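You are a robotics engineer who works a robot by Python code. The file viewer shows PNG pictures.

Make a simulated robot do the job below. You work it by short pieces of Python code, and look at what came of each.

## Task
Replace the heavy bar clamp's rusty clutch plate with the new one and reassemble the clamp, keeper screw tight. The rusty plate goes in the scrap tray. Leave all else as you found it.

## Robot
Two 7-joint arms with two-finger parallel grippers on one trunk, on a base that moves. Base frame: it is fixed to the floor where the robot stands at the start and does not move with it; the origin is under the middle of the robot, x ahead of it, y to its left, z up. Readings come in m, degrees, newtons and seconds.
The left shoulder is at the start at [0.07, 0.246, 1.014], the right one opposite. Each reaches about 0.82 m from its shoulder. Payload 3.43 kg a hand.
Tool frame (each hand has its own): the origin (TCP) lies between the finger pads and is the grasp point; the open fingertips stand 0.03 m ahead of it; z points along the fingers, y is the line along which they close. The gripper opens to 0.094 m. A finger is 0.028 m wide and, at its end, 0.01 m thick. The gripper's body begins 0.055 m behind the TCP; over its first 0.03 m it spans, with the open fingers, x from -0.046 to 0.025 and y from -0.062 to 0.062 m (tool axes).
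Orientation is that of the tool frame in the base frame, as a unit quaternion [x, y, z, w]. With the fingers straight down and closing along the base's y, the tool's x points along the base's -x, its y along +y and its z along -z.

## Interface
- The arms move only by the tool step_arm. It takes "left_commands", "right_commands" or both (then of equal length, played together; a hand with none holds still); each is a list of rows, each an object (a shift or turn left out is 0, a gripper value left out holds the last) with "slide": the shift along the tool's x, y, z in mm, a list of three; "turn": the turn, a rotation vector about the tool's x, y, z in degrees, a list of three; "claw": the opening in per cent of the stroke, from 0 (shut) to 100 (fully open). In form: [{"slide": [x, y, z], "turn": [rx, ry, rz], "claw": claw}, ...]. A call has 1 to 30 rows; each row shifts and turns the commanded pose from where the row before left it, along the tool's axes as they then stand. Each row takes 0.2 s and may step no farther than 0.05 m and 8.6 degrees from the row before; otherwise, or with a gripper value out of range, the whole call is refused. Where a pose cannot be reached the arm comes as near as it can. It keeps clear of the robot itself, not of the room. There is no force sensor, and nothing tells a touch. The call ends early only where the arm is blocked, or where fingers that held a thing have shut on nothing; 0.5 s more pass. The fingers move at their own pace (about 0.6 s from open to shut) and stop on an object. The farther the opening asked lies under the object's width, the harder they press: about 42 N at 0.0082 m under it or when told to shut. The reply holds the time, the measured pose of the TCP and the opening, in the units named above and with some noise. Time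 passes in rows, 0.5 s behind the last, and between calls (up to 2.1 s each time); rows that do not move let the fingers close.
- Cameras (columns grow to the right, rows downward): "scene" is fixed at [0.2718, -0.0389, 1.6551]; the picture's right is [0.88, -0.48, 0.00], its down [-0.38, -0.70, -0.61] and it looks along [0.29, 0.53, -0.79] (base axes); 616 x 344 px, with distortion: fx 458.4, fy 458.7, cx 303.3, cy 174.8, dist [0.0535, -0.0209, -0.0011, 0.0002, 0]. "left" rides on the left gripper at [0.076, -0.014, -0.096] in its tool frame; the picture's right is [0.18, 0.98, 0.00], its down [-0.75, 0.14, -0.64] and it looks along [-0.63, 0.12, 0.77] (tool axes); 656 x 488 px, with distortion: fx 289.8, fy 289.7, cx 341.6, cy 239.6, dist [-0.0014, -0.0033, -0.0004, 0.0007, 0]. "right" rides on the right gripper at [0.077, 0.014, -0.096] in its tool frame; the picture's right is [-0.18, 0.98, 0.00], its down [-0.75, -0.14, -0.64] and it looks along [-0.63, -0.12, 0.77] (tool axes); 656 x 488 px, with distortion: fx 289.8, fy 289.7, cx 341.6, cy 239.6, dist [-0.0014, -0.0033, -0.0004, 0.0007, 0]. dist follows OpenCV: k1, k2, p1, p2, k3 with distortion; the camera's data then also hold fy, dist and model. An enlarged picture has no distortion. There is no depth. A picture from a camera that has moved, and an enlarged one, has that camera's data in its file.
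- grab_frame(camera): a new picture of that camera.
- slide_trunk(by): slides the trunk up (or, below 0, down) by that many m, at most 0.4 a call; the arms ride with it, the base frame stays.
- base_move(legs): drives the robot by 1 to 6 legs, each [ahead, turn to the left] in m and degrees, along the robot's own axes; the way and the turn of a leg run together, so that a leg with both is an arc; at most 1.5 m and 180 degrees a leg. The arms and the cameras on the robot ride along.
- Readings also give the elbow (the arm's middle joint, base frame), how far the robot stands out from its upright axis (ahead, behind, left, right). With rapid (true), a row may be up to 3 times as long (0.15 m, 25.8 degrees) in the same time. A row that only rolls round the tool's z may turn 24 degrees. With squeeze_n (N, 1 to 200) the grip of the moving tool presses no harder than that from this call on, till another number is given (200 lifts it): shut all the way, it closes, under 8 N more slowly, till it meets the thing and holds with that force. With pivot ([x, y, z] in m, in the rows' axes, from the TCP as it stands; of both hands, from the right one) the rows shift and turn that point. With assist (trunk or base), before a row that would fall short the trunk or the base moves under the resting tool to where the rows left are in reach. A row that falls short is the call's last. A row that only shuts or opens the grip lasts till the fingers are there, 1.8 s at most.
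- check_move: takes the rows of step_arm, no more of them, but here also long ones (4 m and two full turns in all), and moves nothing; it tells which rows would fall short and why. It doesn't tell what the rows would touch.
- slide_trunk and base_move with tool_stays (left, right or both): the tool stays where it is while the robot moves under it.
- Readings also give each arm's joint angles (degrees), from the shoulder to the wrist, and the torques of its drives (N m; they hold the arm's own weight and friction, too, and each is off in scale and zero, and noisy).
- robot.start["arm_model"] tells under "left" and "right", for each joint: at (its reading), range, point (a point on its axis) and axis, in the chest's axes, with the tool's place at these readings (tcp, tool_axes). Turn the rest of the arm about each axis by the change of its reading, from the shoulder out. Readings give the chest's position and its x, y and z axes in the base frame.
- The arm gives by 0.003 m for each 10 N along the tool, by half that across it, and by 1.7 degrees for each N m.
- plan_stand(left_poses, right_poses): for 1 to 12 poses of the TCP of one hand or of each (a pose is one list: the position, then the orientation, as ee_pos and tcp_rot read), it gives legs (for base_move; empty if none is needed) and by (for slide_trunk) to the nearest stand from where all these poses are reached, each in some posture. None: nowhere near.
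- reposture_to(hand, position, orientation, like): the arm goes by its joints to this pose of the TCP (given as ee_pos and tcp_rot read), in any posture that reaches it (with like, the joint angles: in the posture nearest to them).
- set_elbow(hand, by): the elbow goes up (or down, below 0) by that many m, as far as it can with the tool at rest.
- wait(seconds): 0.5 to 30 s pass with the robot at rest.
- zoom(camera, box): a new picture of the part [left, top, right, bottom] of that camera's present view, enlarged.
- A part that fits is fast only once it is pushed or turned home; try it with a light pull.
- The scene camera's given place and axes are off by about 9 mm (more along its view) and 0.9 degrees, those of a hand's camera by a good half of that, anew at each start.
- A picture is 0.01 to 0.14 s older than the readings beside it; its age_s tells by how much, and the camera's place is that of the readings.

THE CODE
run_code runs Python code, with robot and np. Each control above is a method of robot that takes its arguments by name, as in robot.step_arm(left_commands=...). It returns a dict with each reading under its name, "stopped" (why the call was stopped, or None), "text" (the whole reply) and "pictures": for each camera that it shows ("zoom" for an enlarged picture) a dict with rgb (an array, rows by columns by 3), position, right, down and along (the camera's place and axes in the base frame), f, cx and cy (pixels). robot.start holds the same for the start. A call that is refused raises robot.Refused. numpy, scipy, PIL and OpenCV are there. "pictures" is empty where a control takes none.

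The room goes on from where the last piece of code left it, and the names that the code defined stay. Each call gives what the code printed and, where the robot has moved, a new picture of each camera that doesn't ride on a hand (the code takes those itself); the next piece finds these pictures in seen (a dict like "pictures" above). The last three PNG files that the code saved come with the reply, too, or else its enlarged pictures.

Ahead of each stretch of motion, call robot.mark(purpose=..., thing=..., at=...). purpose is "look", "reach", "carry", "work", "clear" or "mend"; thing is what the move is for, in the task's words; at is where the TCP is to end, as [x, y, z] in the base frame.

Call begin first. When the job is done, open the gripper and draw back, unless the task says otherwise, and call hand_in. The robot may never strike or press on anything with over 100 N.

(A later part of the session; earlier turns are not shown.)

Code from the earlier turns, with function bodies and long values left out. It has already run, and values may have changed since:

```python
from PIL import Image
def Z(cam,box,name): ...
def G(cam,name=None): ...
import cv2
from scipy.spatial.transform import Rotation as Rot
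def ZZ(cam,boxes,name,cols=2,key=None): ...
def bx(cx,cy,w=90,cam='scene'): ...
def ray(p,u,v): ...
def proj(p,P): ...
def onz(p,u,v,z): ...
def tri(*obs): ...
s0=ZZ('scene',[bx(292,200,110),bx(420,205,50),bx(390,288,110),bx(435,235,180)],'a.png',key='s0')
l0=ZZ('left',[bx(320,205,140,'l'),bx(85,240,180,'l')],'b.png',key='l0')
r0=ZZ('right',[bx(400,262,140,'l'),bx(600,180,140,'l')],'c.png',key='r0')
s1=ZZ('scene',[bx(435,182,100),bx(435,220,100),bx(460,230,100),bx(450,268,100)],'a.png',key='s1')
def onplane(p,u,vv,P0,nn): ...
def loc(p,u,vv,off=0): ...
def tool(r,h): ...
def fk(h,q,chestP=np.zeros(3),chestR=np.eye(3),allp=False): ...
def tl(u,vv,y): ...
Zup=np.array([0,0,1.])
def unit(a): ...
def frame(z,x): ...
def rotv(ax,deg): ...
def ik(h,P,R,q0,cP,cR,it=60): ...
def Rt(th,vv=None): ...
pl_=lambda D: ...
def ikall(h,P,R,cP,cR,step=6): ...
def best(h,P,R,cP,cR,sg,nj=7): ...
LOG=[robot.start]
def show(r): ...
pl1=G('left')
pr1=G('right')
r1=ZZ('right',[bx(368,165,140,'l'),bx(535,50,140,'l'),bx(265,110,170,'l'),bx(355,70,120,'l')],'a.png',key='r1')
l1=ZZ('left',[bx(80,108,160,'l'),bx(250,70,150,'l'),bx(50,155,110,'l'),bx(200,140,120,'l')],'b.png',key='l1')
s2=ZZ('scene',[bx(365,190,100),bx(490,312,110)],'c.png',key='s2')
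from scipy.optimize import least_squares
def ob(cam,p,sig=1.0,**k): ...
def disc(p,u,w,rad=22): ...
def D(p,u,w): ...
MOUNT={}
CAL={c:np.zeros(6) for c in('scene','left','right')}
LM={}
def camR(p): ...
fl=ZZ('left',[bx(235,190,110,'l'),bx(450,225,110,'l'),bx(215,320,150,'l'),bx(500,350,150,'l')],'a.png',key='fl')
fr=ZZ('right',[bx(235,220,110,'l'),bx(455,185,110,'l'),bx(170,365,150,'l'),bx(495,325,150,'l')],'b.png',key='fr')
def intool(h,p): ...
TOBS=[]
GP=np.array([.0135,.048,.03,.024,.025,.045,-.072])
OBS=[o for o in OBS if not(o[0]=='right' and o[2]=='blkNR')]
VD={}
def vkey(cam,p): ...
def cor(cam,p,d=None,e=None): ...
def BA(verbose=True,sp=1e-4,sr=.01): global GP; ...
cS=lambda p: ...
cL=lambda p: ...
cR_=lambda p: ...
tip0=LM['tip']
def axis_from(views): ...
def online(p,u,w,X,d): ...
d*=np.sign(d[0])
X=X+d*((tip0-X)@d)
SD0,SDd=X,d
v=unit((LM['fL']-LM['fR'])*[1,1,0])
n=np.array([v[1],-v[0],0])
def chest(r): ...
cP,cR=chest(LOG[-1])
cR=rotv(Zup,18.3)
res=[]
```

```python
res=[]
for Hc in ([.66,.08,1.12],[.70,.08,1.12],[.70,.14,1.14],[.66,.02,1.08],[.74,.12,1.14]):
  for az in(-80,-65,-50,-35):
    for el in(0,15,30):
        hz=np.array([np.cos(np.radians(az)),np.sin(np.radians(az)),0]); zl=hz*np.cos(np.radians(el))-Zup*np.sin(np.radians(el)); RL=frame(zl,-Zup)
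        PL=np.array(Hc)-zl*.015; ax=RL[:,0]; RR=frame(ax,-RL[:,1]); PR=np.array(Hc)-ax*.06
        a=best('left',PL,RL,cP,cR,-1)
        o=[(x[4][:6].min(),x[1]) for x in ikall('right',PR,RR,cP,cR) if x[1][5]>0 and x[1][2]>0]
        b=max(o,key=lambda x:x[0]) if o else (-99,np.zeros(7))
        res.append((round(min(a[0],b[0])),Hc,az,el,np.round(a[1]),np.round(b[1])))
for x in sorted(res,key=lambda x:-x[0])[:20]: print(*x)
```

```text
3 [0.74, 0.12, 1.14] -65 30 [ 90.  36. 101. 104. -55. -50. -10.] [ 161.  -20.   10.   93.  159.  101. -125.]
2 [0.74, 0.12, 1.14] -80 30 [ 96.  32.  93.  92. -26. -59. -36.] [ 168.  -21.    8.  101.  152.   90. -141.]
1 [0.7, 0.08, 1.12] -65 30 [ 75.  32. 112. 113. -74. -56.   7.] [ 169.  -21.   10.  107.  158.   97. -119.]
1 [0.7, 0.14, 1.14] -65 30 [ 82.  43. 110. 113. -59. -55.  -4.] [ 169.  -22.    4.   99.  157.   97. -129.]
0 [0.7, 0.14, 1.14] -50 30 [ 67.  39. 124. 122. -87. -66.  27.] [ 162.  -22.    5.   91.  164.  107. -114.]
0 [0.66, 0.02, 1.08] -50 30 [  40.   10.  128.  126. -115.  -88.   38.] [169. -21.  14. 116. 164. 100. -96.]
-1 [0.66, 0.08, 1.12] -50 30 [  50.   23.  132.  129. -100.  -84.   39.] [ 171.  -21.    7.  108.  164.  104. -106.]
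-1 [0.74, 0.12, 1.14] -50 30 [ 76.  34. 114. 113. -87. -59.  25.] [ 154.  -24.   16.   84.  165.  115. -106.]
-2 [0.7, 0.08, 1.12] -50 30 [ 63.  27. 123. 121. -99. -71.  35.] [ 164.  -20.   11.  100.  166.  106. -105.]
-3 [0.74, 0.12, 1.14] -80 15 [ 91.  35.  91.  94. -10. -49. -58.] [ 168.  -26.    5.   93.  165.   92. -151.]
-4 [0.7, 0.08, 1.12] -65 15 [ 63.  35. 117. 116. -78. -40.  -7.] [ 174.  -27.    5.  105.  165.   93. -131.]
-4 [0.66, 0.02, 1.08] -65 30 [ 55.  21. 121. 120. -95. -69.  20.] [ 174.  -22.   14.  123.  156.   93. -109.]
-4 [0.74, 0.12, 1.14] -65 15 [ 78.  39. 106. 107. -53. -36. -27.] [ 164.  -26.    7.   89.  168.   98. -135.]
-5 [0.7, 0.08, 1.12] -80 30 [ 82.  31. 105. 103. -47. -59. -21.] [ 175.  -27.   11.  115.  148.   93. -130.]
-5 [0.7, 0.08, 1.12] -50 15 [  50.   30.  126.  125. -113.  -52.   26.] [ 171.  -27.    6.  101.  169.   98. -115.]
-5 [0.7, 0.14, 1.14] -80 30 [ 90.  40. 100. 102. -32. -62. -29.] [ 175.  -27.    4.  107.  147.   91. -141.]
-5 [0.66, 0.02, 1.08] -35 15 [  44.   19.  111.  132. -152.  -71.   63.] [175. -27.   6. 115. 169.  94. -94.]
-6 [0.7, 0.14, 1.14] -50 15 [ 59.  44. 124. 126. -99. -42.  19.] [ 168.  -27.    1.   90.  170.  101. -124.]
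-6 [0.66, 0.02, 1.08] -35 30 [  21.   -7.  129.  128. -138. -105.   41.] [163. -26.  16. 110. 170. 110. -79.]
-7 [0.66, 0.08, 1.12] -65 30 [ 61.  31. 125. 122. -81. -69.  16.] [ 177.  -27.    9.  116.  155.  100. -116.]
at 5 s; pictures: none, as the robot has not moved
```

```python
for Pq in ([.6,.22,1.14],[.66,.08,1.18],[.66,.15,1.2],[.70,.14,1.2],[.7125,.245,1.09],[.62,0,1.2]):
    for sg in(1,-1):
        o=[x for x in ikall('right',Pq,frame(-Zup,[-1,-.3,0]),cP,cR,step=15) if x[1][5]*sg>0 and x[4][:6].min()>0]
        print(Pq,sg,[np.round(x[1]).astype(int).tolist() for x in o[::2]])
for Hc in ([.66,.08,1.12],[.66,.15,1.14],[.70,.14,1.14]):
  for az in(-95,-80,-65,-50):
    zl=np.array([np.cos(np.radians(az)),np.sin(np.radians(az)),0]); RL=frame(zl,-Zup)
    for sg in(-1,1):
        a=best('left',np.array(Hc)-zl*.015,RL,cP,cR,sg); print(Hc,az,sg,round(a[0]),np.round(a[1]))
```

```text
[0.6, 0.22, 1.14] 1 [[102, 9, -103, 94, -56, 130, 137], [165, -14, -42, 94, -158, 78, 157], [147, 1, -59, 94, -126, 84, 138], [125, 9, -80, 94, -93, 102, 130]]
[0.6, 0.22, 1.14] -1 [[102, 9, -103, 94, 30, -130, -137], [165, -14, -42, 94, -22, -78, -67], [147, 1, -59, 94, 6, -84, -91], [125, 9, -80, 94, 24, -102, -113]]
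[0.66, 0.08, 1.18] 1 [[107, 36, -104, 108, -59, 137, 153], [152, 28, -55, 108, -111, 96, 150], [123, 37, -87, 108, -79, 120, 147]]
[0.66, 0.08, 1.18] -1 [[107, 36, -104, 108, 17, -137, -131], [152, 28, -55, 108, 11, -96, -88], [123, 37, -87, 108, 19, -120, -115]]
[0.66, 0.15, 1.2] 1 [[108, 21, -105, 94, -55, 140, 155], [163, 3, -41, 94, -140, 89, 162], [144, 17, -63, 94, -109, 101, 149], [120, 23, -91, 94, -75, 124, 148]]
[0.66, 0.15, 1.2] -1 [[108, 21, -105, 94, 17, -140, -134], [163, 3, -41, 94, -12, -89, -70], [144, 17, -63, 94, 8, -101, -94], [120, 23, -91, 94, 18, -124, -119]]
[0.7, 0.14, 1.2] 1 [[108, 23, -102, 89, -53, 140, 162], [160, 2, -36, 89, -139, 91, 168], [143, 17, -59, 89, -108, 102, 156], [120, 24, -87, 89, -74, 124, 155]]
[0.7, 0.14, 1.2] -1 [[108, 23, -102, 89, 19, -140, -126], [165, -7, -26, 89, -26, -89, -55], [152, 11, -47, 89, -1, -95, -77], [132, 22, -73, 89, 15, -112, -100]]
[0.7125, 0.245, 1.09] 1 [[98, 6, -96, 73, -54, 123, 153], [80, 0, -120, 73, -4, 155, 178], [140, -13, -38, 73, -141, 81, 158], [126, 0, -59, 73, -107, 92, 148], [108, 6, -83, 73, -73, 111, 148]]
[0.7125, 0.245, 1.09] -1 [[98, 6, -96, 73, 41, -123, -112], [80, 0, -120, 73, 44, -155, -134], [140, -13, -38, 73, -7, -81, -68], [126, 0, -59, 73, 18, -92, -87], [108, 6, -83, 73, 36, -111, -104]]
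[0.62, 0, 1.2] 1 [[111, 51, -107, 122, -65, 142, 155], [154, 48, -62, 122, -100, 110, 150]]
[0.62, 0, 1.2] -1 [[111, 51, -107, 122, 4, -142, -136], [154, 48, -62, 122, 9, -110, -101]]
[0.66, 0.08, 1.12] -95 -1 44 [ 73.  35. 101. 100.  -1. -57. -71.]
[0.66, 0.08, 1.12] -95 1 32 [ 62.  32. 114. 100. 132.  62.  88.]
[0.66, 0.08, 1.12] -80 -1 30 [ 57.  38. 115. 114. -32. -39. -57.]
[0.66, 0.08, 1.12] -80 1 30 [ 57.  38. 115. 114. 128.  39. 103.]
[0.66, 0.08, 1.12] -65 -1 19 [ 41.  36. 127. 125. -80. -30. -22.]
[0.66, 0.08, 1.12] -65 1 19 [ 41.  36. 127. 125.  85.  30. 142.]
[0.66, 0.08, 1.12] -50 -1 11 [  24.   26.  136.  133. -123.  -41.    9.]
[0.66, 0.08, 1.12] -50 1 11 [  47.   40.  117.  133.   22.   26. -154.]
[0.66, 0.15, 1.14] -95 -1 44 [ 79.  44.  97. 100.  10. -67. -71.]
[0.66, 0.15, 1.14] -95 1 27 [ 61.  39. 120. 100. 132.  72.  85.]
[0.66, 0.15, 1.14] -80 -1 31 [ 61.  49. 116. 113. -16. -47. -62.]
[0.66, 0.15, 1.14] -80 1 31 [ 137.   25.   27.  113. -133.   73.   18.]
[0.66, 0.15, 1.14] -65 -1 19 [ 48.  51. 127. 125. -48. -29. -44.]
[0.66, 0.15, 1.14] -65 1 19 [ 48.  51. 127. 125. 117.  29. 122.]
[0.66, 0.15, 1.14] -50 -1 9 [  38.   49.  134.  135. -109.  -24.    8.]
[0.66, 0.15, 1.14] -50 1 9 [  64.   59.  108.  135.   33.   10. -141.]
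[0.7, 0.14, 1.14] -95 -1 55 [ 86.  36.  89.  89.  18. -70. -75.]
[0.7, 0.14, 1.14] -95 1 30 [ 65.  32. 117.  89. 132.  75.  82.]
[0.7, 0.14, 1.14] -80 -1 40 [ 72.  44. 105. 104.  -6. -47. -70.]
[0.7, 0.14, 1.14] -80 1 34 [ 136.   12.   23.  104. -128.   83.   15.]
[0.7, 0.14, 1.14] -65 -1 28 [ 62.  47. 114. 116. -36. -26. -55.]
[0.7, 0.14, 1.14] -65 1 28 [ 62.  47. 114. 116. 131.  26. 112.]
[0.7, 0.14, 1.14] -50 -1 17 [  45.   44.  128.  127. -107.  -24.    6.]
[0.7, 0.14, 1.14] -50 1 17 [  68.   51.  105.  127.   38.    9. -145.]
at 5 s; pictures: none, as the robot has not moved
```

```python
_ikall=ikall
def ikall(h,P,R,cP,cR,step=6):
    o=_ikall(h,P,R,cP,cR,step)
    if h=='right':
        for x in o: x[1][[2,4,6]]*=-1
    return o
from scipy.interpolate import PchipInterpolator, CubicSpline
from scipy.spatial.transform import Slerp, RotationSpline
def campose(h,p):
    R=camR(p)@MOUNT[h][1].T; return np.array(p['position'])-R@MOUNT[h][0],R
CMD={'left':campose('left',pl1),'right':campose('right',pr1)}
CLAW={'left':100.,'right':100.}
def ang(Ra,Rb): return np.degrees(Rot.from_matrix(Ra.T@Rb).magnitude())
def path(h,wps,vel=.035,w=7.,blend=.03,start=None,nmin=1,ease=2):
    """poses along straight legs with rounded corners"""
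    P0,R0=CMD[h] if start is None else start
    pts=[(np.array(P0),R0)]
    for P,R in wps: pts.append((np.array(P,float),pts[-1][1] if R is None else R))
    def mix(a,b,s): return (a[0]+(b[0]-a[0])*s, a[1]@Rot.from_rotvec(Rot.from_matrix(a[1].T@b[1]).as_rotvec()*s).as_matrix())
    dense=[pts[0]]; cur=pts[0]
    for i in range(1,len(pts)):
        if i<len(pts)-1:
            bl=blend[i-1] if hasattr(blend,'__len__') else blend
            a=mix(pts[i],pts[i-1],min(.5,bl/(np.linalg.norm(pts[i][0]-pts[i-1][0])+1e-9))); b=mix(pts[i],pts[i+1],min(.5,bl/(np.linalg.norm(pts[i][0]-pts[i+1][0])+1e-9)))
            dense+=[mix(cur,a,s) for s in np.linspace(0,1,12)[1:]]+[mix(mix(a,pts[i],s),mix(pts[i],b,s),s) for s in np.linspace(0,1,12)[1:]]; cur=b
        else: dense+=[mix(cur,pts[i],s) for s in np.linspace(0,1,12)[1:]]
    c=np.r_[0,np.cumsum([max(np.linalg.norm(b[0]-a[0])/vel,ang(a[1],b[1])/w)+1e-9 for a,b in zip(dense,dense[1:])])]
    N=max(nmin,int(np.ceil(c[-1])))
    while True:
        k=np.arange(N); wt=np.minimum(1,np.minimum(k+1,N-k)/(ease+1))
        if wt.sum()>=c[-1]: break
        N+=1
    out=[]
    for s in np.cumsum(wt)/wt.sum()*c[-1]:
        j=min(np.searchsorted(c,s),len(c)-1); out.append(mix(dense[j-1],dense[j],min(1,(s-c[j-1])/(c[j]-c[j-1]))))
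    return out
def torows(h,poses,claw=None,start=None):
    P0,R0=CMD[h] if start is None else start; rows=[]
    for i,(P,R) in enumerate(poses):
        row={'slide':[float(x) for x in R0.T@(P-P0)*1e3],'turn':[float(x) for x in np.degrees(Rot.from_matrix(R0.T@R).as_rotvec())]}
        if claw is not None:
            cl=claw if isinstance(claw,dict) else {0:claw}
            if i in cl: row['claw']=float(cl[i])
        rows.append(row); P0,R0=P,R
    return rows
def mm(x): return x/94.3*100
def go(left=None,right=None,lc=None,rc=None,quiet=False,**kw):
    N=max(len(left or []),len(right or [])); PS={};RW={}
    for h,ps,c in(('left',left,lc),('right',right,rc)):
        if ps: PS[h]=ps+[ps[-1]]*(N-len(ps)); RW[h]=torows(h,PS[h],c)
    for i in range(0,N,30):
        r=robot.step_arm(**{h+'_commands':RW[h][i:i+30] for h in RW},**kw)
        for h in PS: CMD[h]=PS[h][min(i+30,N)-1]
        if r['stopped']: print('STOPPED',r['text']); break
    if quiet: LOG.append(r)
    else: show(r)
    ex=[l for l in r['text'].split('\n') if l.split(':')[0] not in robot.start]
    if ex: print('EXTRA',ex)
    for h in PS:
        P,R=tool(r,h); print('  err',h,np.round((P-CMD[h][0])*1e3,1),np.round(np.degrees(Rot.from_matrix(R@CMD[h][1].T).as_rotvec()),2),'open',r[h+'_opening'])
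    return r
def chk(left=None,right=None):
    N=max(len(left or []),len(right or [])); kw={}
    idx=list(range(N)) if N<=30 else sorted(set(np.linspace(0,N-1,30).round().astype(int)))
    for h,ps in(('left',left),('right',right)):
        if ps: ps=ps+[ps[-1]]*(N-len(ps)); kw[h+'_commands']=torows(h,[ps[i] for i in idx])
    print(N,'rows:',robot.check_move(**kw)['text'])
Rpick=frame(-Zup+SDd*SDd[2],-SDd); Gs=SD0+.130*SDd; Ppick=Gs-Rpick[:,2]*.0175
def hpose(Hc,az,el):
    hz=np.array([np.cos(np.radians(az)),np.sin(np.radians(az)),0]); zl=hz*np.cos(np.radians(el))-Zup*np.sin(np.radians(el)); RL=frame(zl,-Zup)
    return (np.array(Hc)-zl*.0175,RL),(np.array(Hc)-RL[:,0]*.047,frame(RL[:,0],-RL[:,1]))
HL,HR=hpose([.65,.10,1.12],-90,20)
for nm,h,pp,sg in[('pick','left',(Ppick,Rpick),-1),('HL','left',HL,-1),('HR','right',HR,1),('HRpre','right',(HR[0]-HR[1][:,2]*.07,HR[1]),1),('wait','right',(np.array([.66,-.14,1.2]),HR[1]),1)]:
    b=best(h,*pp,cP,cR,sg); print(nm,round(b[0]),np.round(b[1]),b[2],fk(h,b[1],cP,cR,True)[3][5])
Lpath=path('left',[([.60,.20,1.12],Rpick),(Ppick+[0,0,.13],Rpick)],blend=.1,vel=.04)
Rpath=path('right',[([.66,-.14,1.2],HR[1])],vel=.04)
chk(Lpath,Rpath)
```

```text
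pick 22 [  65.   -1.   91.   75.  -86. -103.  119.] [0.4962 0.342  1.0585] [-0.8919  0.0062  0.4522]
HL 35 [ 78.  40. 106. 109. -27. -59. -41.] [0.4101 0.5232 1.1357] [-0.6493  0.274   0.7094]
HR 23 [ 106.   50.  103.  121.   79.  103. -119.] [ 0.6436 -0.3017  1.2436] [-0.7609  0.5597 -0.3282]
HRpre 28 [ 115.   51.  104.  116.   84.  112. -125.] [ 0.6293 -0.3111  1.2723] [-0.7055  0.6431 -0.2978]
wait -9 [ 179.  -31.  -40.  126. -171.  105.  112.] [ 0.374  -0.0394  1.4373] [ 0.8018  0.4787 -0.3578]
20 rows: left hand would fall short: row 3, 4, 5, 6, 7, 8, 9, 10, 11, 12, 13, 14, 15, 16, 17, 18, 19, 20 (row 3: the arm would meet the robot's body; short by 0.004 m and 0.0 degrees; the last pose is in reach with the trunk moved by 0.05 m; with assist the robot looks for a place from which the rows are in reach)
at 5 s; pictures: scene
```

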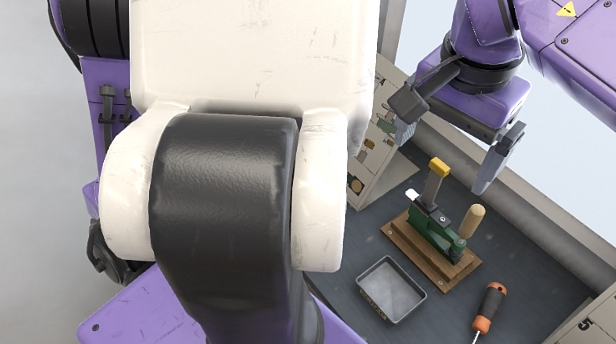

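```python
Rwait=(np.array([.76,-.13,1.2]),frame(-Zup,[-1,0,0]))
Rpath=path('right',[Rwait],vel=.045); r_=robot.check_move(right_commands=torows('right',Rpath)); print(r_.keys(),r_['text'])
print([np.round(x[1]).astype(int).tolist() for x in ikall('right',*Rwait,cP,cR,15) if x[0]>0 and x[1][5]>0])
Ppre=np.array([.62,.12,1.09])
for x in ikall('left',Ppre,Rpick,cP,cR,12):
    if x[0]>0 and x[1][5]<0: print(np.round(x[1]),x[2],x[3])
for x in ikall('left',Ppick,Rpick,cP,cR,12):
    if x[0]>0 and x[1][5]<0: print('pick',np.round(x[1]),x[2],x[3],fk('left',x[1],cP,cR,True)[3][5])
qa=np.array(LOG[-1]['left_joint angles']); qb=min([x[1] for x in ikall('left',Ppre,Rpick,cP,cR) if x[1][5]<0 and x[0]>0],key=lambda q:abs(q[2]-80))
print(qb)
for s in np.linspace(0,1,9):
    P,R,pts,_=fk('left',qa+(qb-qa)*s,cP,cR,True); print(P,R[:,2],pts[3])
```

```text
dict_keys(['stopped', 'text', 'every row is in reach', 'pictures']) every row is in reach
[[157, 60, 45, 105, 79, 123, -170]]
[  87.   12.  108.  105.  -38. -139.  156.] [0.5008 0.4146 1.1757] 168
[  97.   14.  100.  105.  -40. -124.  145.] [0.4929 0.4239 1.2218] 180
[ 108.   15.   91.  105.  -39. -111.  136.] [0.4807 0.4243 1.268 ] 192
[118.  14.  81. 105. -37. -99. 128.] [0.4647 0.4156 1.3121] 204
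[128.  12.  73. 105. -32. -89. 119.] [0.4456 0.3983 1.3523] 216
[138.   8.  65. 105. -26. -80. 110.] [0.4243 0.3732 1.3867] 228
[147.   3.  57. 105. -17. -72. 100.] [0.4016 0.3412 1.414 ] 240
[155.  -3.  51. 105.  -6. -67.  90.] [0.3786 0.3039 1.4329] 252
[163.  -9.  45. 105.   6. -63.  78.] [0.3563 0.2629 1.4425] 264
[170. -17.  40. 105.  21. -63.  67.] [0.3356 0.2199 1.4425] 276
pick [  27.  -19.  137.   75. -128. -133.  105.] [0.4036 0.2313 0.9503] 96 [-0.8718 -0.1999  0.4472]
pick [  33.  -13.  129.   75. -118. -131.  111.] [0.4205 0.2607 0.9571] 108 [-0.8863 -0.114   0.4489]
pick [  39.   -9.  121.   75. -109. -127.  115.] [0.4383 0.2872 0.9706] 120 [-0.8912 -0.0532  0.4504]
pick [  46.   -5.  113.   75. -102. -121.  118.] [0.4561 0.3097 0.9899] 132 [-0.8922 -0.0152  0.4515]
pick [  54.   -3.  104.   75.  -95. -114.  119.] [0.4733 0.327  1.0145] 144 [-0.892   0.0043  0.4521]
pick [  61.   -2.   96.   75.  -89. -107.  119.] [0.489  0.3386 1.043 ] 156 [-0.8919  0.0088  0.4522]
pick [ 69.  -1.  87.  75. -83. -99. 119.] [0.5027 0.3438 1.0744] 168 [-0.892   0.0005  0.452 ]
pick [ 77.  -2.  78.  75. -77. -90. 117.] [0.5136 0.3425 1.1072] 180 [-0.8921 -0.0198  0.4514]
pick [ 84.  -5.  69.  75. -71. -82. 115.] [0.5214 0.3346 1.1401] 192 [-0.8912 -0.0523  0.4506]
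pick [ 91.  -8.  61.  75. -64. -73. 112.] [0.5256 0.3206 1.1714] 204 [-0.8878 -0.0987  0.4494]
pick [ 98. -12.  53.  75. -56. -65. 108.] [0.5261 0.3011 1.2   ] 216 [-0.8793 -0.1616  0.4481]
pick [104. -17.  45.  75. -47. -57. 102.] [0.5228 0.2769 1.2245] 228 [-0.8607 -0.2443  0.4467]
[118.3219  14.3646  81.4735 105.4515 -36.7526 -99.3163 127.7011]
[0.4257 0.6173 1.2413] [ 0.0004 -0.0003 -1.    ] [0.3073 0.3046 1.4616]
[0.4781 0.5752 1.1736] [-0.2634 -0.0488 -0.9635] [0.3396 0.3229 1.4501]
[0.5154 0.523  1.1134] [-0.4643 -0.0039 -0.8856] [0.3689 0.3388 1.4346]
[0.5423 0.4627 1.064 ] [-0.5689  0.1025 -0.816 ] [0.3946 0.3526 1.4165]
[0.5627 0.3954 1.0283] [-0.5701  0.2208 -0.7914] [0.4162 0.3651 1.3968]
[0.5791 0.3226 1.0096] [-0.4825  0.299  -0.8233] [0.434  0.377  1.3762]
[0.5932 0.2478 1.0118] [-0.3323  0.2977 -0.895 ] [0.4478 0.389  1.3552]
[0.6064 0.1773 1.0383] [-0.1463  0.2025 -0.9683] [0.4581 0.4018 1.3339]
[0.62   0.12   1.0901] [ 0.055   0.0288 -0.9981] [0.4648 0.4156 1.3122]
at 5 s; pictures: scene
```

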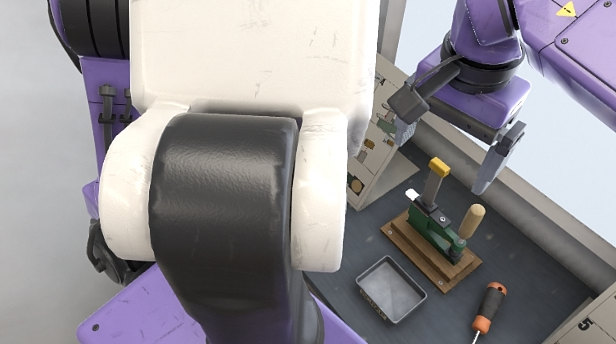

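```python
Rwait=(np.array([.76,-.12,1.2]),frame([0,.15,-1],[-1,.1,0]))
Rpath=path('right',[Rwait],vel=.045)
for via in ([.58,.56,1.19],[.62,.52,1.19],[.62,.6,1.17]):
    Lpath=path('left',[(via,None),([.64,.14,1.14],Rpick),(Ppick+[-.015,0,.2],Rpick),(Ppick,Rpick)],blend=.1,vel=.04)
    chk(Lpath,Rpath)
```

```text
25 rows: left hand would fall short: row 9, 10, 11, 12, 13, 14, 15, 16, 17 (row 9: the arm would meet the robot's body; short by 0.032 m and 1.0 degrees; another posture of the arm reaches the last pose; with assist the robot looks for a place from which the rows are in reach)
25 rows: left hand would fall short: row 10, 11, 12, 13, 14, 15, 16, 17 (row 10: the arm would meet the robot's body; short by 0.022 m and 1.0 degrees; another posture of the arm reaches the last pose; with assist the robot looks for a place from which the rows are in reach)
26 rows: left hand would fall short: row 11, 12, 13, 14, 15, 16, 17 (row 11: the arm would meet the robot's body; short by 0.004 m and 0.0 degrees; another posture of the arm reaches the last pose; with assist the robot looks for a place from which the rows are in reach)
at 5 s; pictures: scene
```

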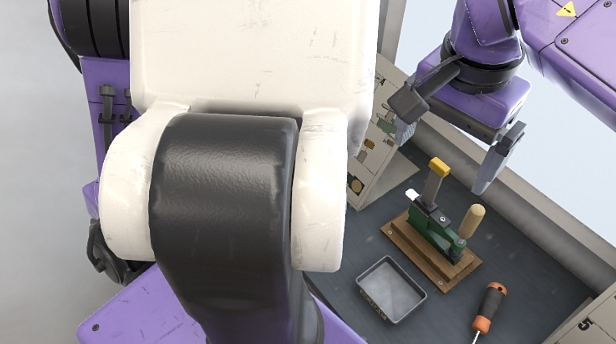

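```python
def mark(p,t,P): robot.mark(purpose=p,thing=t,at=[float(x) for x in P])
mark('reach','screwdriver (ready for the hand-over)',Rwait[0])
r=go(right=Rpath,rc=mm(58))
pr2=G('right'); pl2=G('left')
for h,p in(('left',pl2),('right',pr2)):
    P,R=campose(h,p); print(h,'cam err',(P-CMD[h][0])*1e3,np.degrees(Rot.from_matrix(R@CMD[h][1].T).as_rotvec()))
for via in ([.55,.52,1.19],[.58,.56,1.19],[.62,.52,1.19]):
    Lpath=path('left',[(via,None),([.64,.14,1.14],Rpick),(Ppick+[-.015,0,.2],Rpick),(Ppick,Rpick)],blend=.1,vel=.04)
    chk(Lpath)
Image.fromarray(pr2['rgb']).save('a.png')
```

```text
t 8.0 stopped None chest [0.2465, 0.0392, 1.1781]
left [0.4259, 0.6185, 1.2402] [-0.159, 0.987, 0.0, 0.001] open 0.0943 
   q [169.6, -7.0, -50.6, 99.1, 41.6, -95.7, -23.2] tau [8.51, -5.73, -1.73, -6.63, -0.04, 0.04, 0.03] elb [0.3089, 0.3053, 1.4626]
right [0.7601, -0.1179, 1.1983] [0.048, 0.996, 0.073, -0.006] open 0.0579 
   q [153.9, 65.2, 49.9, 105.7, 82.9, 118.9, -160.9] tau [11.6, -10.31, 7.97, -3.56, -0.15, -0.27, 0.09] elb [0.5446, -0.3867, 1.2977]
EXTRA ["right joints allow a turn about the tool's z of: [330.0, -10.0]"]
  err right [ 0.1  2.1 -1.7] [-0.13  0.26  0.15] open 0.0579
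left cam err [0.4716 0.3748 0.0307] [-0.0483  0.0316 -0.0373]
right cam err [ 0.6848  1.9914 -0.4503] [-0.0257  0.1443  0.087 ]
24 rows: left hand would fall short: row 6, 7, 8, 9, 10, 11, 12, 13, 14, 15, 16, 17 (row 6: the arm would meet the robot's body; short by 0.01 m and 0.0 degrees; another posture of the arm reaches the last pose; with assist the robot looks for a place from which the rows are in reach)
25 rows: left hand would fall short: row 9, 10, 11, 12, 13, 14, 15, 16, 17 (row 9: the arm would meet the robot's body; short by 0.032 m and 1.0 degrees; another posture of the arm reaches the last pose; with assist the robot looks for a place from which the rows are in reach)
25 rows: left hand would fall short: row 10, 11, 12, 13, 14, 15, 16, 17 (row 10: the arm would meet the robot's body; short by 0.022 m and 1.0 degrees; another posture of the arm reaches the last pose; with assist the robot looks for a place from which the rows are in reach)
at 8 s; pictures: scene, a.png
```

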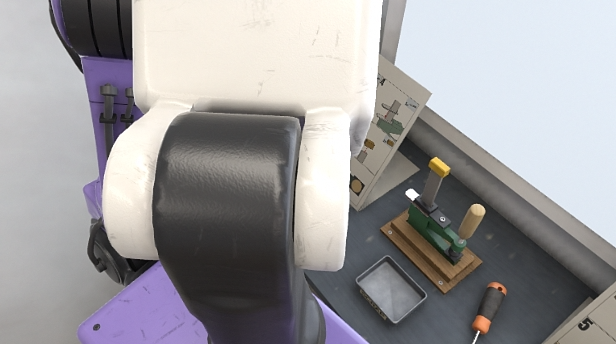

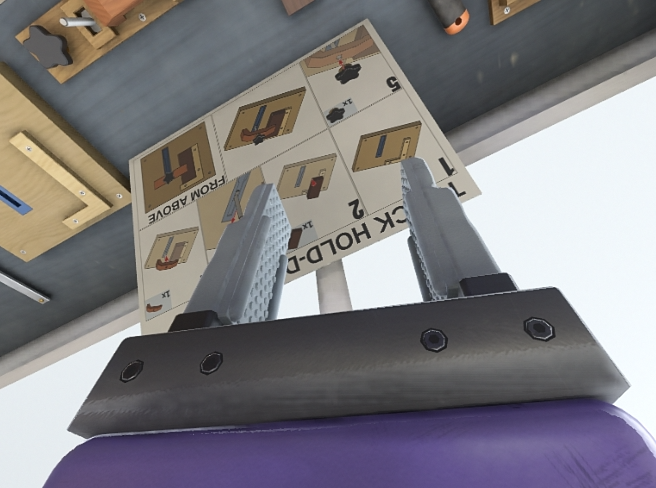

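```python
Ppre=np.array([.64,.08,1.15])
qb=min([x[1] for x in ikall('left',Ppre,Rpick,cP,cR) if x[1][5]<0 and x[0]>0],key=lambda q:abs(q[2]-75)); print(qb)
for s in np.linspace(0,1,7):
    P,R,pts,_=fk('left',qa+(qb-qa)*s,cP,cR,True); print(P,R[:,2],pts[3])
mark('reach','screwdriver',Ppre)
r=robot.reposture_to(hand='left',position=Ppre.tolist(),orientation=Rot.from_matrix(Rpick).as_quat().tolist(),like=qb.tolist()); show(r)
CMD['left']=(Ppre,Rpick)
pl3=G('left','a.png'); P,R=campose('left',pl3); print((P-Ppre)*1e3,ang(R,Rpick))
```

```text
[134.3126   3.4117  74.3712  91.6358 -19.9851 -95.7325 116.889 ]
[0.4257 0.6173 1.2413] [ 0.0004 -0.0003 -1.    ] [0.3073 0.3046 1.4616]
[0.5074 0.5628 1.1835] [-0.2385  0.0007 -0.9711] [0.3403 0.3162 1.4504]
[0.5705 0.4871 1.131 ] [-0.3785  0.0889 -0.9213] [0.3695 0.3245 1.4364]
[0.6148 0.3931 1.0927] [-0.3923  0.1982 -0.8982] [0.3942 0.3306 1.4212]
[0.6404 0.2866 1.0778] [-0.295   0.2541 -0.9211] [0.4142 0.336  1.4059]
[0.6478 0.1772 1.0951] [-0.1295  0.2024 -0.9707] [0.43   0.3422 1.3912]
[0.64   0.08   1.1501] [ 0.055   0.0289 -0.9981] [0.4423 0.3506 1.3769]
t 11.6 stopped None chest [0.2464, 0.0391, 1.1784]
left [0.6401, 0.081, 1.1502] [-0.242, 0.97, 0.009, 0.031] open 0.0943 
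   q [138.5, 2.0, 70.6, 91.6, -16.7, -92.4, 113.1] tau [11.95, 5.05, 6.36, -4.97, -0.13, 0.07, 0.07] elb [0.4325, 0.3426, 1.3896]
right [0.7601, -0.1178, 1.1987] [0.048, 0.996, 0.072, -0.005] open 0.0579 
   q [153.9, 65.2, 49.9, 105.7, 82.8, 118.8, -160.8] tau [10.6, -9.29, 8.1, -2.97, -0.09, -0.4, 0.15] elb [0.5446, -0.3867, 1.2977]
[-0.3314  0.1457 -0.8468] 0.37143929982892404
at 12 s; pictures: scene, a.png
```

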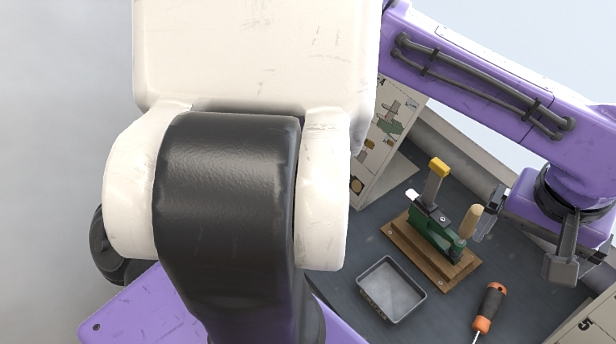

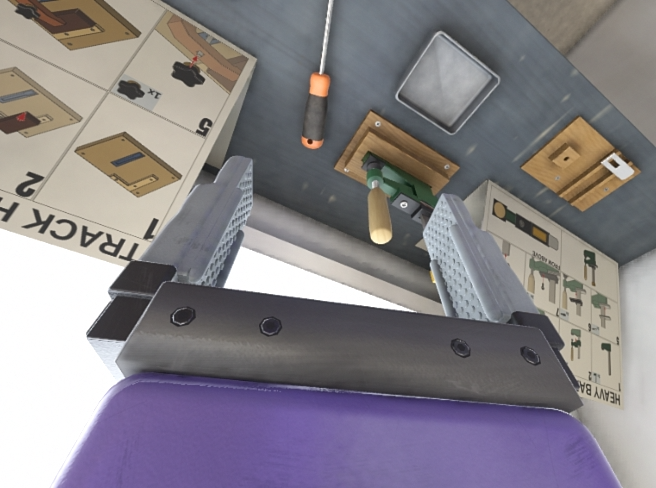

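```python
def zat(cam,P,w=None,full=None):
    full=full or G(cam); u,vv=proj(cor(cam,full),P); w=w or (103 if cam=='scene' else 110)
    return robot.zoom(camera=cam,box=[float(x) for x in bx(u,vv,w,cam)])['pictures']['zoom']
def rect(p,C,ex,ey,half=(.008,.008),res=5e-5):
    nx,ny=int(half[0]/res),int(half[1]/res); gx,gy=np.meshgrid(np.arange(-nx,nx+1)*res,np.arange(-ny,ny+1)*res)
    Q=np.array(C)+gx[...,None]*ex+gy[...,None]*ey-p['position']; z=Q@p['along']
    return cv2.remap(p['rgb'],(p['cx']+p['f']*(Q@p['right'])/z).astype('f'),(p['cy']+p['f']*(Q@p['down'])/z).astype('f'),cv2.INTER_CUBIC)
def auto(cam,names=('fR','fL','bR','bL'),full=None):
    full=full or G(cam); got=[]
    for k in names:
        q=cor(cam,full)
        if (LM[k]-q['position'])@q['along']<.02: continue
        u,w=proj(q,LM[k]); H,W=full['rgb'].shape[:2]
        if not(12<u<W-12 and 12<w<H-12): continue
        p=zat(cam,LM[k],full=full); pc=cor(cam,p); im=rect(pc,LM[k],np.array([1.,0,0]),np.array([0,1.,0]),(.008,.008),1e-4).astype(float)
        sat=(im[...,0]-im[...,2])/(im.sum(2)+1)*3; bg=np.percentile(sat,65)
        m=cv2.morphologyEx((sat<bg*.5).astype(np.uint8),cv2.MORPH_CLOSE,np.ones((7,7)))
        nl,lab,st,ce=cv2.connectedComponentsWithStats(m); j=lab[80,80]; dia=2*np.sqrt(st[j,4]/np.pi)*.1
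        if j==0 or bg<.25 or not(7.2<dia<9) or abs(st[j,2]-st[j,3])>8: got.append((k,'no',round(dia,1))); continue
        X=LM[k]+np.r_[(ce[j]-80)*1e-4,0]; ob(cam,p,.6,**{k:tuple(proj(pc,X))}); got.append((k,np.round((ce[j]-80)*.1,2).tolist()))
    print('auto',cam,got)
auto('left',full=pl3)
l3=ZZ('left',[bx(318,85,200,'l'),bx(402,195,110,'l'),bx(590,165,130,'l'),bx(500,210,110,'l')],'a.png',key='l3')
BA(False,4e-4,.04)
ex=SDd; o=cL(l3[0])['position']; ey=unit(np.cross(SD0+.15*SDd-o,ex))
im1=rect(cL(l3[0]),SD0+.15*SDd,ex,ey,(.06,.025),1e-4)
o=cR_(r1[2])['position']; ey=unit(np.cross(SD0+.15*SDd-o,ex)); im2=rect(cR_(r1[2]),SD0+.15*SDd,ex,ey,(.06,.025),1e-4)
def grid(im,step=50,col=(0,255,0)):
    im=im.copy(); h,w=im.shape[:2]
    for x in range((w//2)%step,w,step):
        for y in range((h//2)%step,h,step): cv2.circle(im,(x,y),2 if (x==w//2 or y==h//2) else 1,(255,0,0) if (x==w//2 or y==h//2) else col,-1)
    return im
Image.fromarray(np.vstack([grid(im1),grid(im2)])).save('b.png')
```

```text
auto left [('fR', [0.28, 1.42]), ('fL', [0.12, 1.08]), ('bR', [0.03, 0.76]), ('bL', [0.08, 0.5])]
scene [-6.6  -5.07  4.14] [-0.51 -0.28  0.17] sd [3.53 3.19 1.67]
left [-2.11 -0.7  -6.67] [-0.25  0.07 -0.56] sd [0.18 0.57 1.56]
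right [ 0.62 -0.06  2.71] [-0.01 -0.23  0.39] sd [0.17 0.56 1.48]
GP [ 0.0139  0.0485  0.03    0.0242  0.022   0.0401 -0.0651]
cost 56.8 rms 0.48615865123933455 []
at 12 s; pictures: a.png, b.png
```

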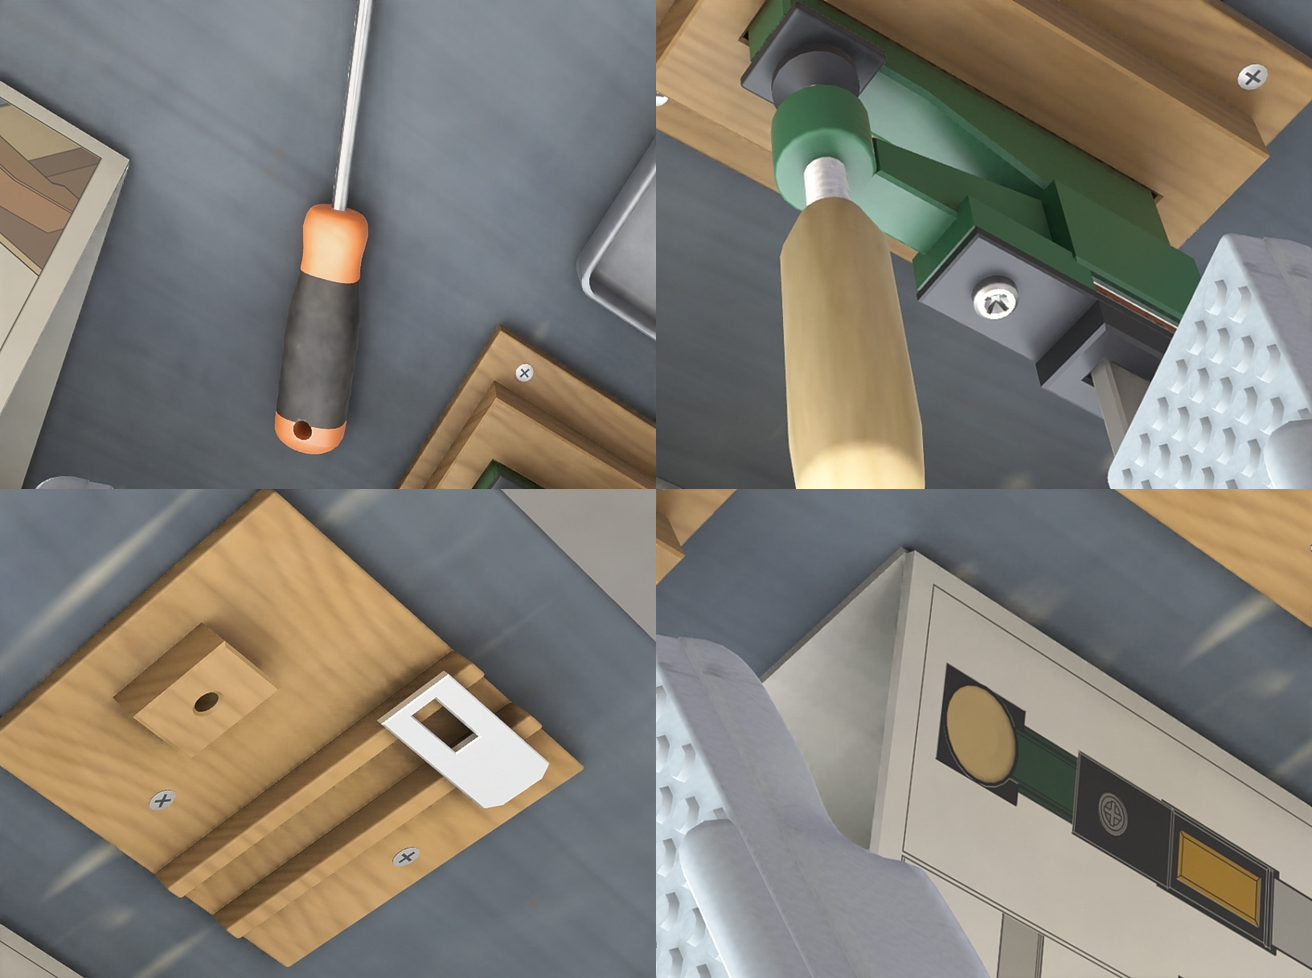

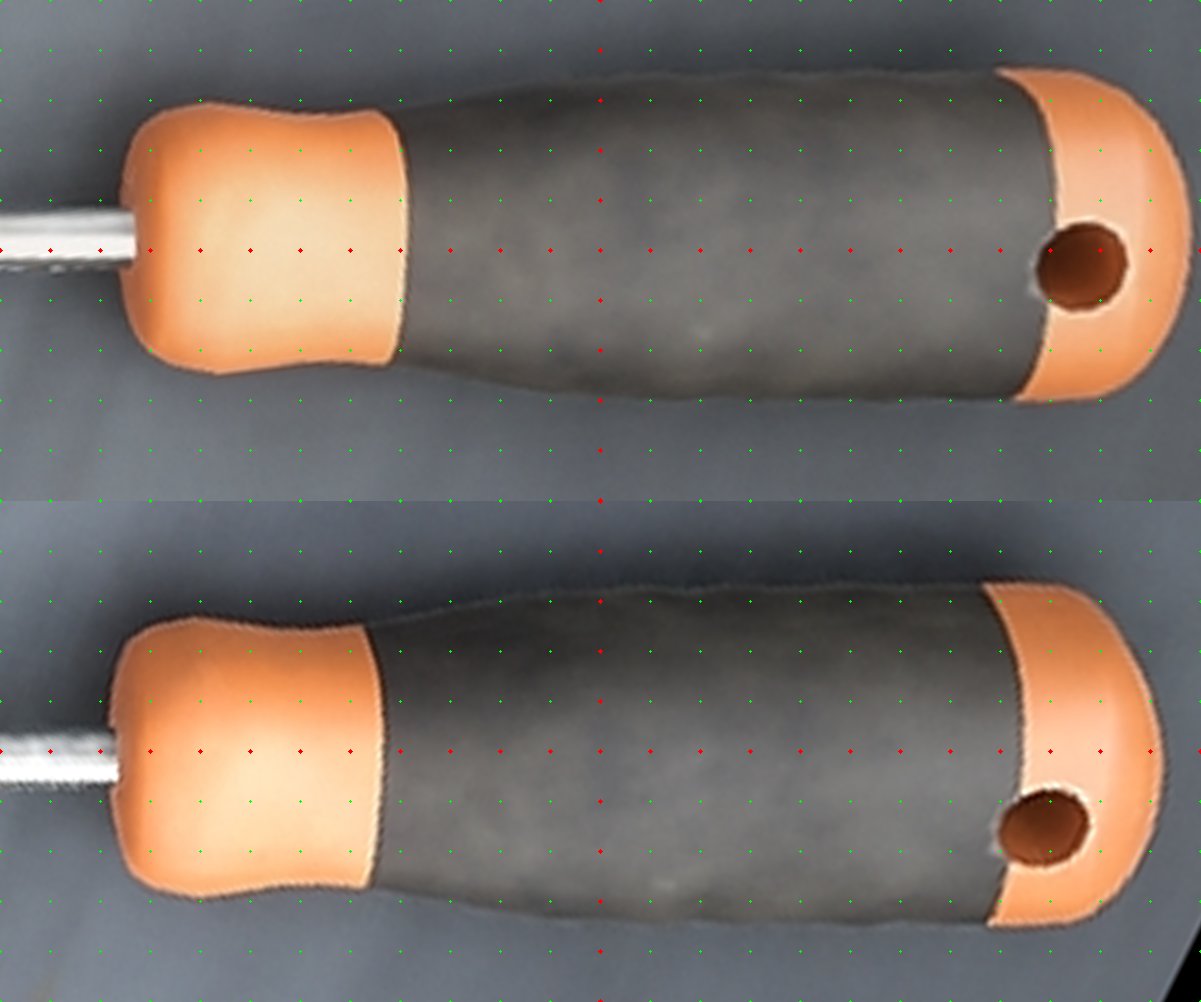

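```python
ob('left',l3[1],1,kNR=(321,235),kFR=(263,300),screw=(340,303)); ob('left',l3[2],1,hole=(206,213),blkNR=(221,152),blkFR=(133,228),pNR=(448,186),pFR=(382,235)); ob('left',l3[3],1,ib1=(277,96),ib2=(280,270),ib3=(291,175)); ob('left',l3[0],1.5,b2=(125,160))
BA(True,4e-4,.04); tip0=LM['tip']
X,d=axis_from([(cR_(r1[2]),(207,26),(332.5,268)),(cR_(r0[0]),(111,107),(271,276)),(cL(l0[1]),(2,71),(213,262)),(cL(l3[0]),(365.5,0),(341,209)),(cS(s2[1]),(216,345),(246,280))])
d*=np.sign(d[0]); X=X+d*((tip0-X)@d); print(X,d,np.degrees(np.arctan2(d[1],d[0])),np.degrees(np.arcsin(d[2]))); SD0,SDd=X,d
print([online(cL(l3[0]),*q,X,d) for q in [(341,209),(309,454),(275,420),(347,428)]])
Rpick=frame(-Zup+SDd*SDd[2],-SDd); SG=.138; Gs=SD0+SG*SDd; Ppick=Gs-Rpick[:,2]*.019; print(Gs,Ppick)
Lpath=path('left',[(Ppick+[-.02,-.005,.17],Rpick),(Ppick-Rpick[:,2]*.07,None)],blend=.06); chk(Lpath+path('left',[(Ppick,None)],start=Lpath[-1]))
mark('reach','screwdriver',Ppick)
r=go(left=Lpath,lc=mm(56)); pl4=G('left','a.png')
```

```text
scene [-5.53 -2.84  4.18] [-0.39 -0.34  0.15] sd [2.99 2.93 1.66]
left [-2.1  -0.64 -6.53] [-0.22  0.07 -0.56] sd [0.18 0.56 1.54]
right [ 0.61 -0.02  2.84] [ 0.01 -0.22  0.39] sd [0.17 0.56 1.47]
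GP [ 0.0138  0.0485  0.03    0.0242  0.022   0.0401 -0.065 ]
b2 [ 0.7189 -0.011   0.8061] [1.1 0.7 1.8]
bL [0.5061 0.5648 0.8069] [0.9 0.5 1.5]
bR [0.55   0.4754 0.807 ] [0.9 0.5 1.5]
blkFR [0.5425 0.4241 0.8196] [0.9 0.5 1.5]
blkNR [0.5136 0.4196 0.8187] [0.9 0.5 1.5]
fL [0.6561 0.3094 0.8111] [0.9 0.5 1.5]
fR [0.6771 0.1709 0.8111] [0.9 0.5 1.5]
hole [0.5256 0.4362 0.8202] [0.9 0.5 1.5]
ib1 [0.6288 0.397  0.8122] [0.9 0.5 1.5]
ib2 [0.6539 0.41   0.8587] [0.9 0.5 1.6]
ib3 [0.6384 0.4073 0.8319] [0.9 0.5 1.6]
kFR [0.7241 0.2324 0.9097] [0.8 0.5 1.5]
kNR [0.7025 0.2294 0.9097] [0.8 0.5 1.5]
pFR [0.4934 0.4877 0.8192] [0.9 0.5 1.5]
pNR [0.474  0.4846 0.819 ] [0.9 0.5 1.5]
screw [0.7114 0.2447 0.9137] [0.8 0.5 1.5]
tip [0.5864 0.0168 0.8059] [1.1 0.7 1.7]
cost 67.8 rms 0.5205647489061632 []
[0.5865 0.0167 0.8053] [0.8772 0.4745 0.0732] 28.40722581935802 4.19606611283222
[(np.float64(0.10291666390774276), np.float64(0.0009864757696014057)), (np.float64(0.20797139680751078), np.float64(0.0007265638425266579)), (np.float64(0.19418439627425021), np.float64(0.01681721417186058)), (np.float64(0.19205844298523853), np.float64(0.016709035968706657))]
[0.7075 0.0822 0.8154] [0.7063 0.0815 0.8343]
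15 rows: every row is in reach
t 14.0 stopped None chest [0.2473, 0.0383, 1.1789]
left [0.7023, 0.0783, 0.9041] [-0.246, 0.969, 0.01, 0.036] open 0.056 
   q [112.0, -12.2, 52.9, 81.2, -43.9, -65.5, 106.6] tau [15.22, 2.99, 6.16, -3.32, -0.12, 0.07, 0.01] elb [0.5126, 0.2962, 1.2684]
right [0.7602, -0.118, 1.1985] [0.048, 0.996, 0.072, -0.005] open 0.0579 
   q [153.9, 65.2, 49.8, 105.8, 82.8, 118.8, -160.7] tau [10.96, -9.88, 8.26, -3.31, -0.06, -0.36, 0.1] elb [0.5441, -0.3842, 1.3023]
EXTRA ["left joints allow a turn about the tool's z of: [300.0, -60.0]"]
  err left [ 0.5 -0.8 -0.1] [ 0.12 -0.03  0.09] open 0.056
at 14 s; pictures: scene, a.png
```

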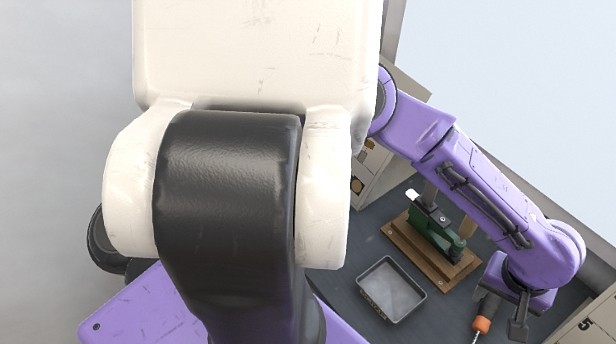

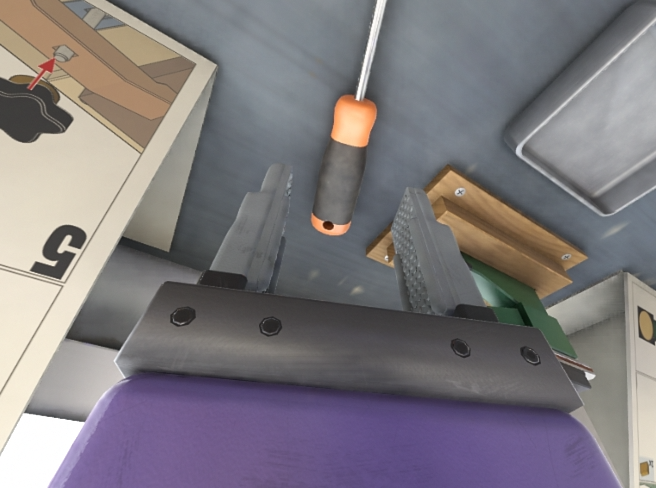

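```python
auto('left',full=pl4)
l4=ZZ('left',[bx(280,195,110,'l'),bx(415,220,110,'l'),bx(350,125,330,'l'),bx(215,70,110,'l')],'a.png',key='l4')
r4=ZZ('right',[bx(275,215,110,'l'),bx(410,190,110,'l')],'b.png',key='r4')
```

```text
auto left [('fR', [0.89, 0.96]), ('fL', [0.6, 1.56])]
at 14 s; pictures: a.png, b.png
```

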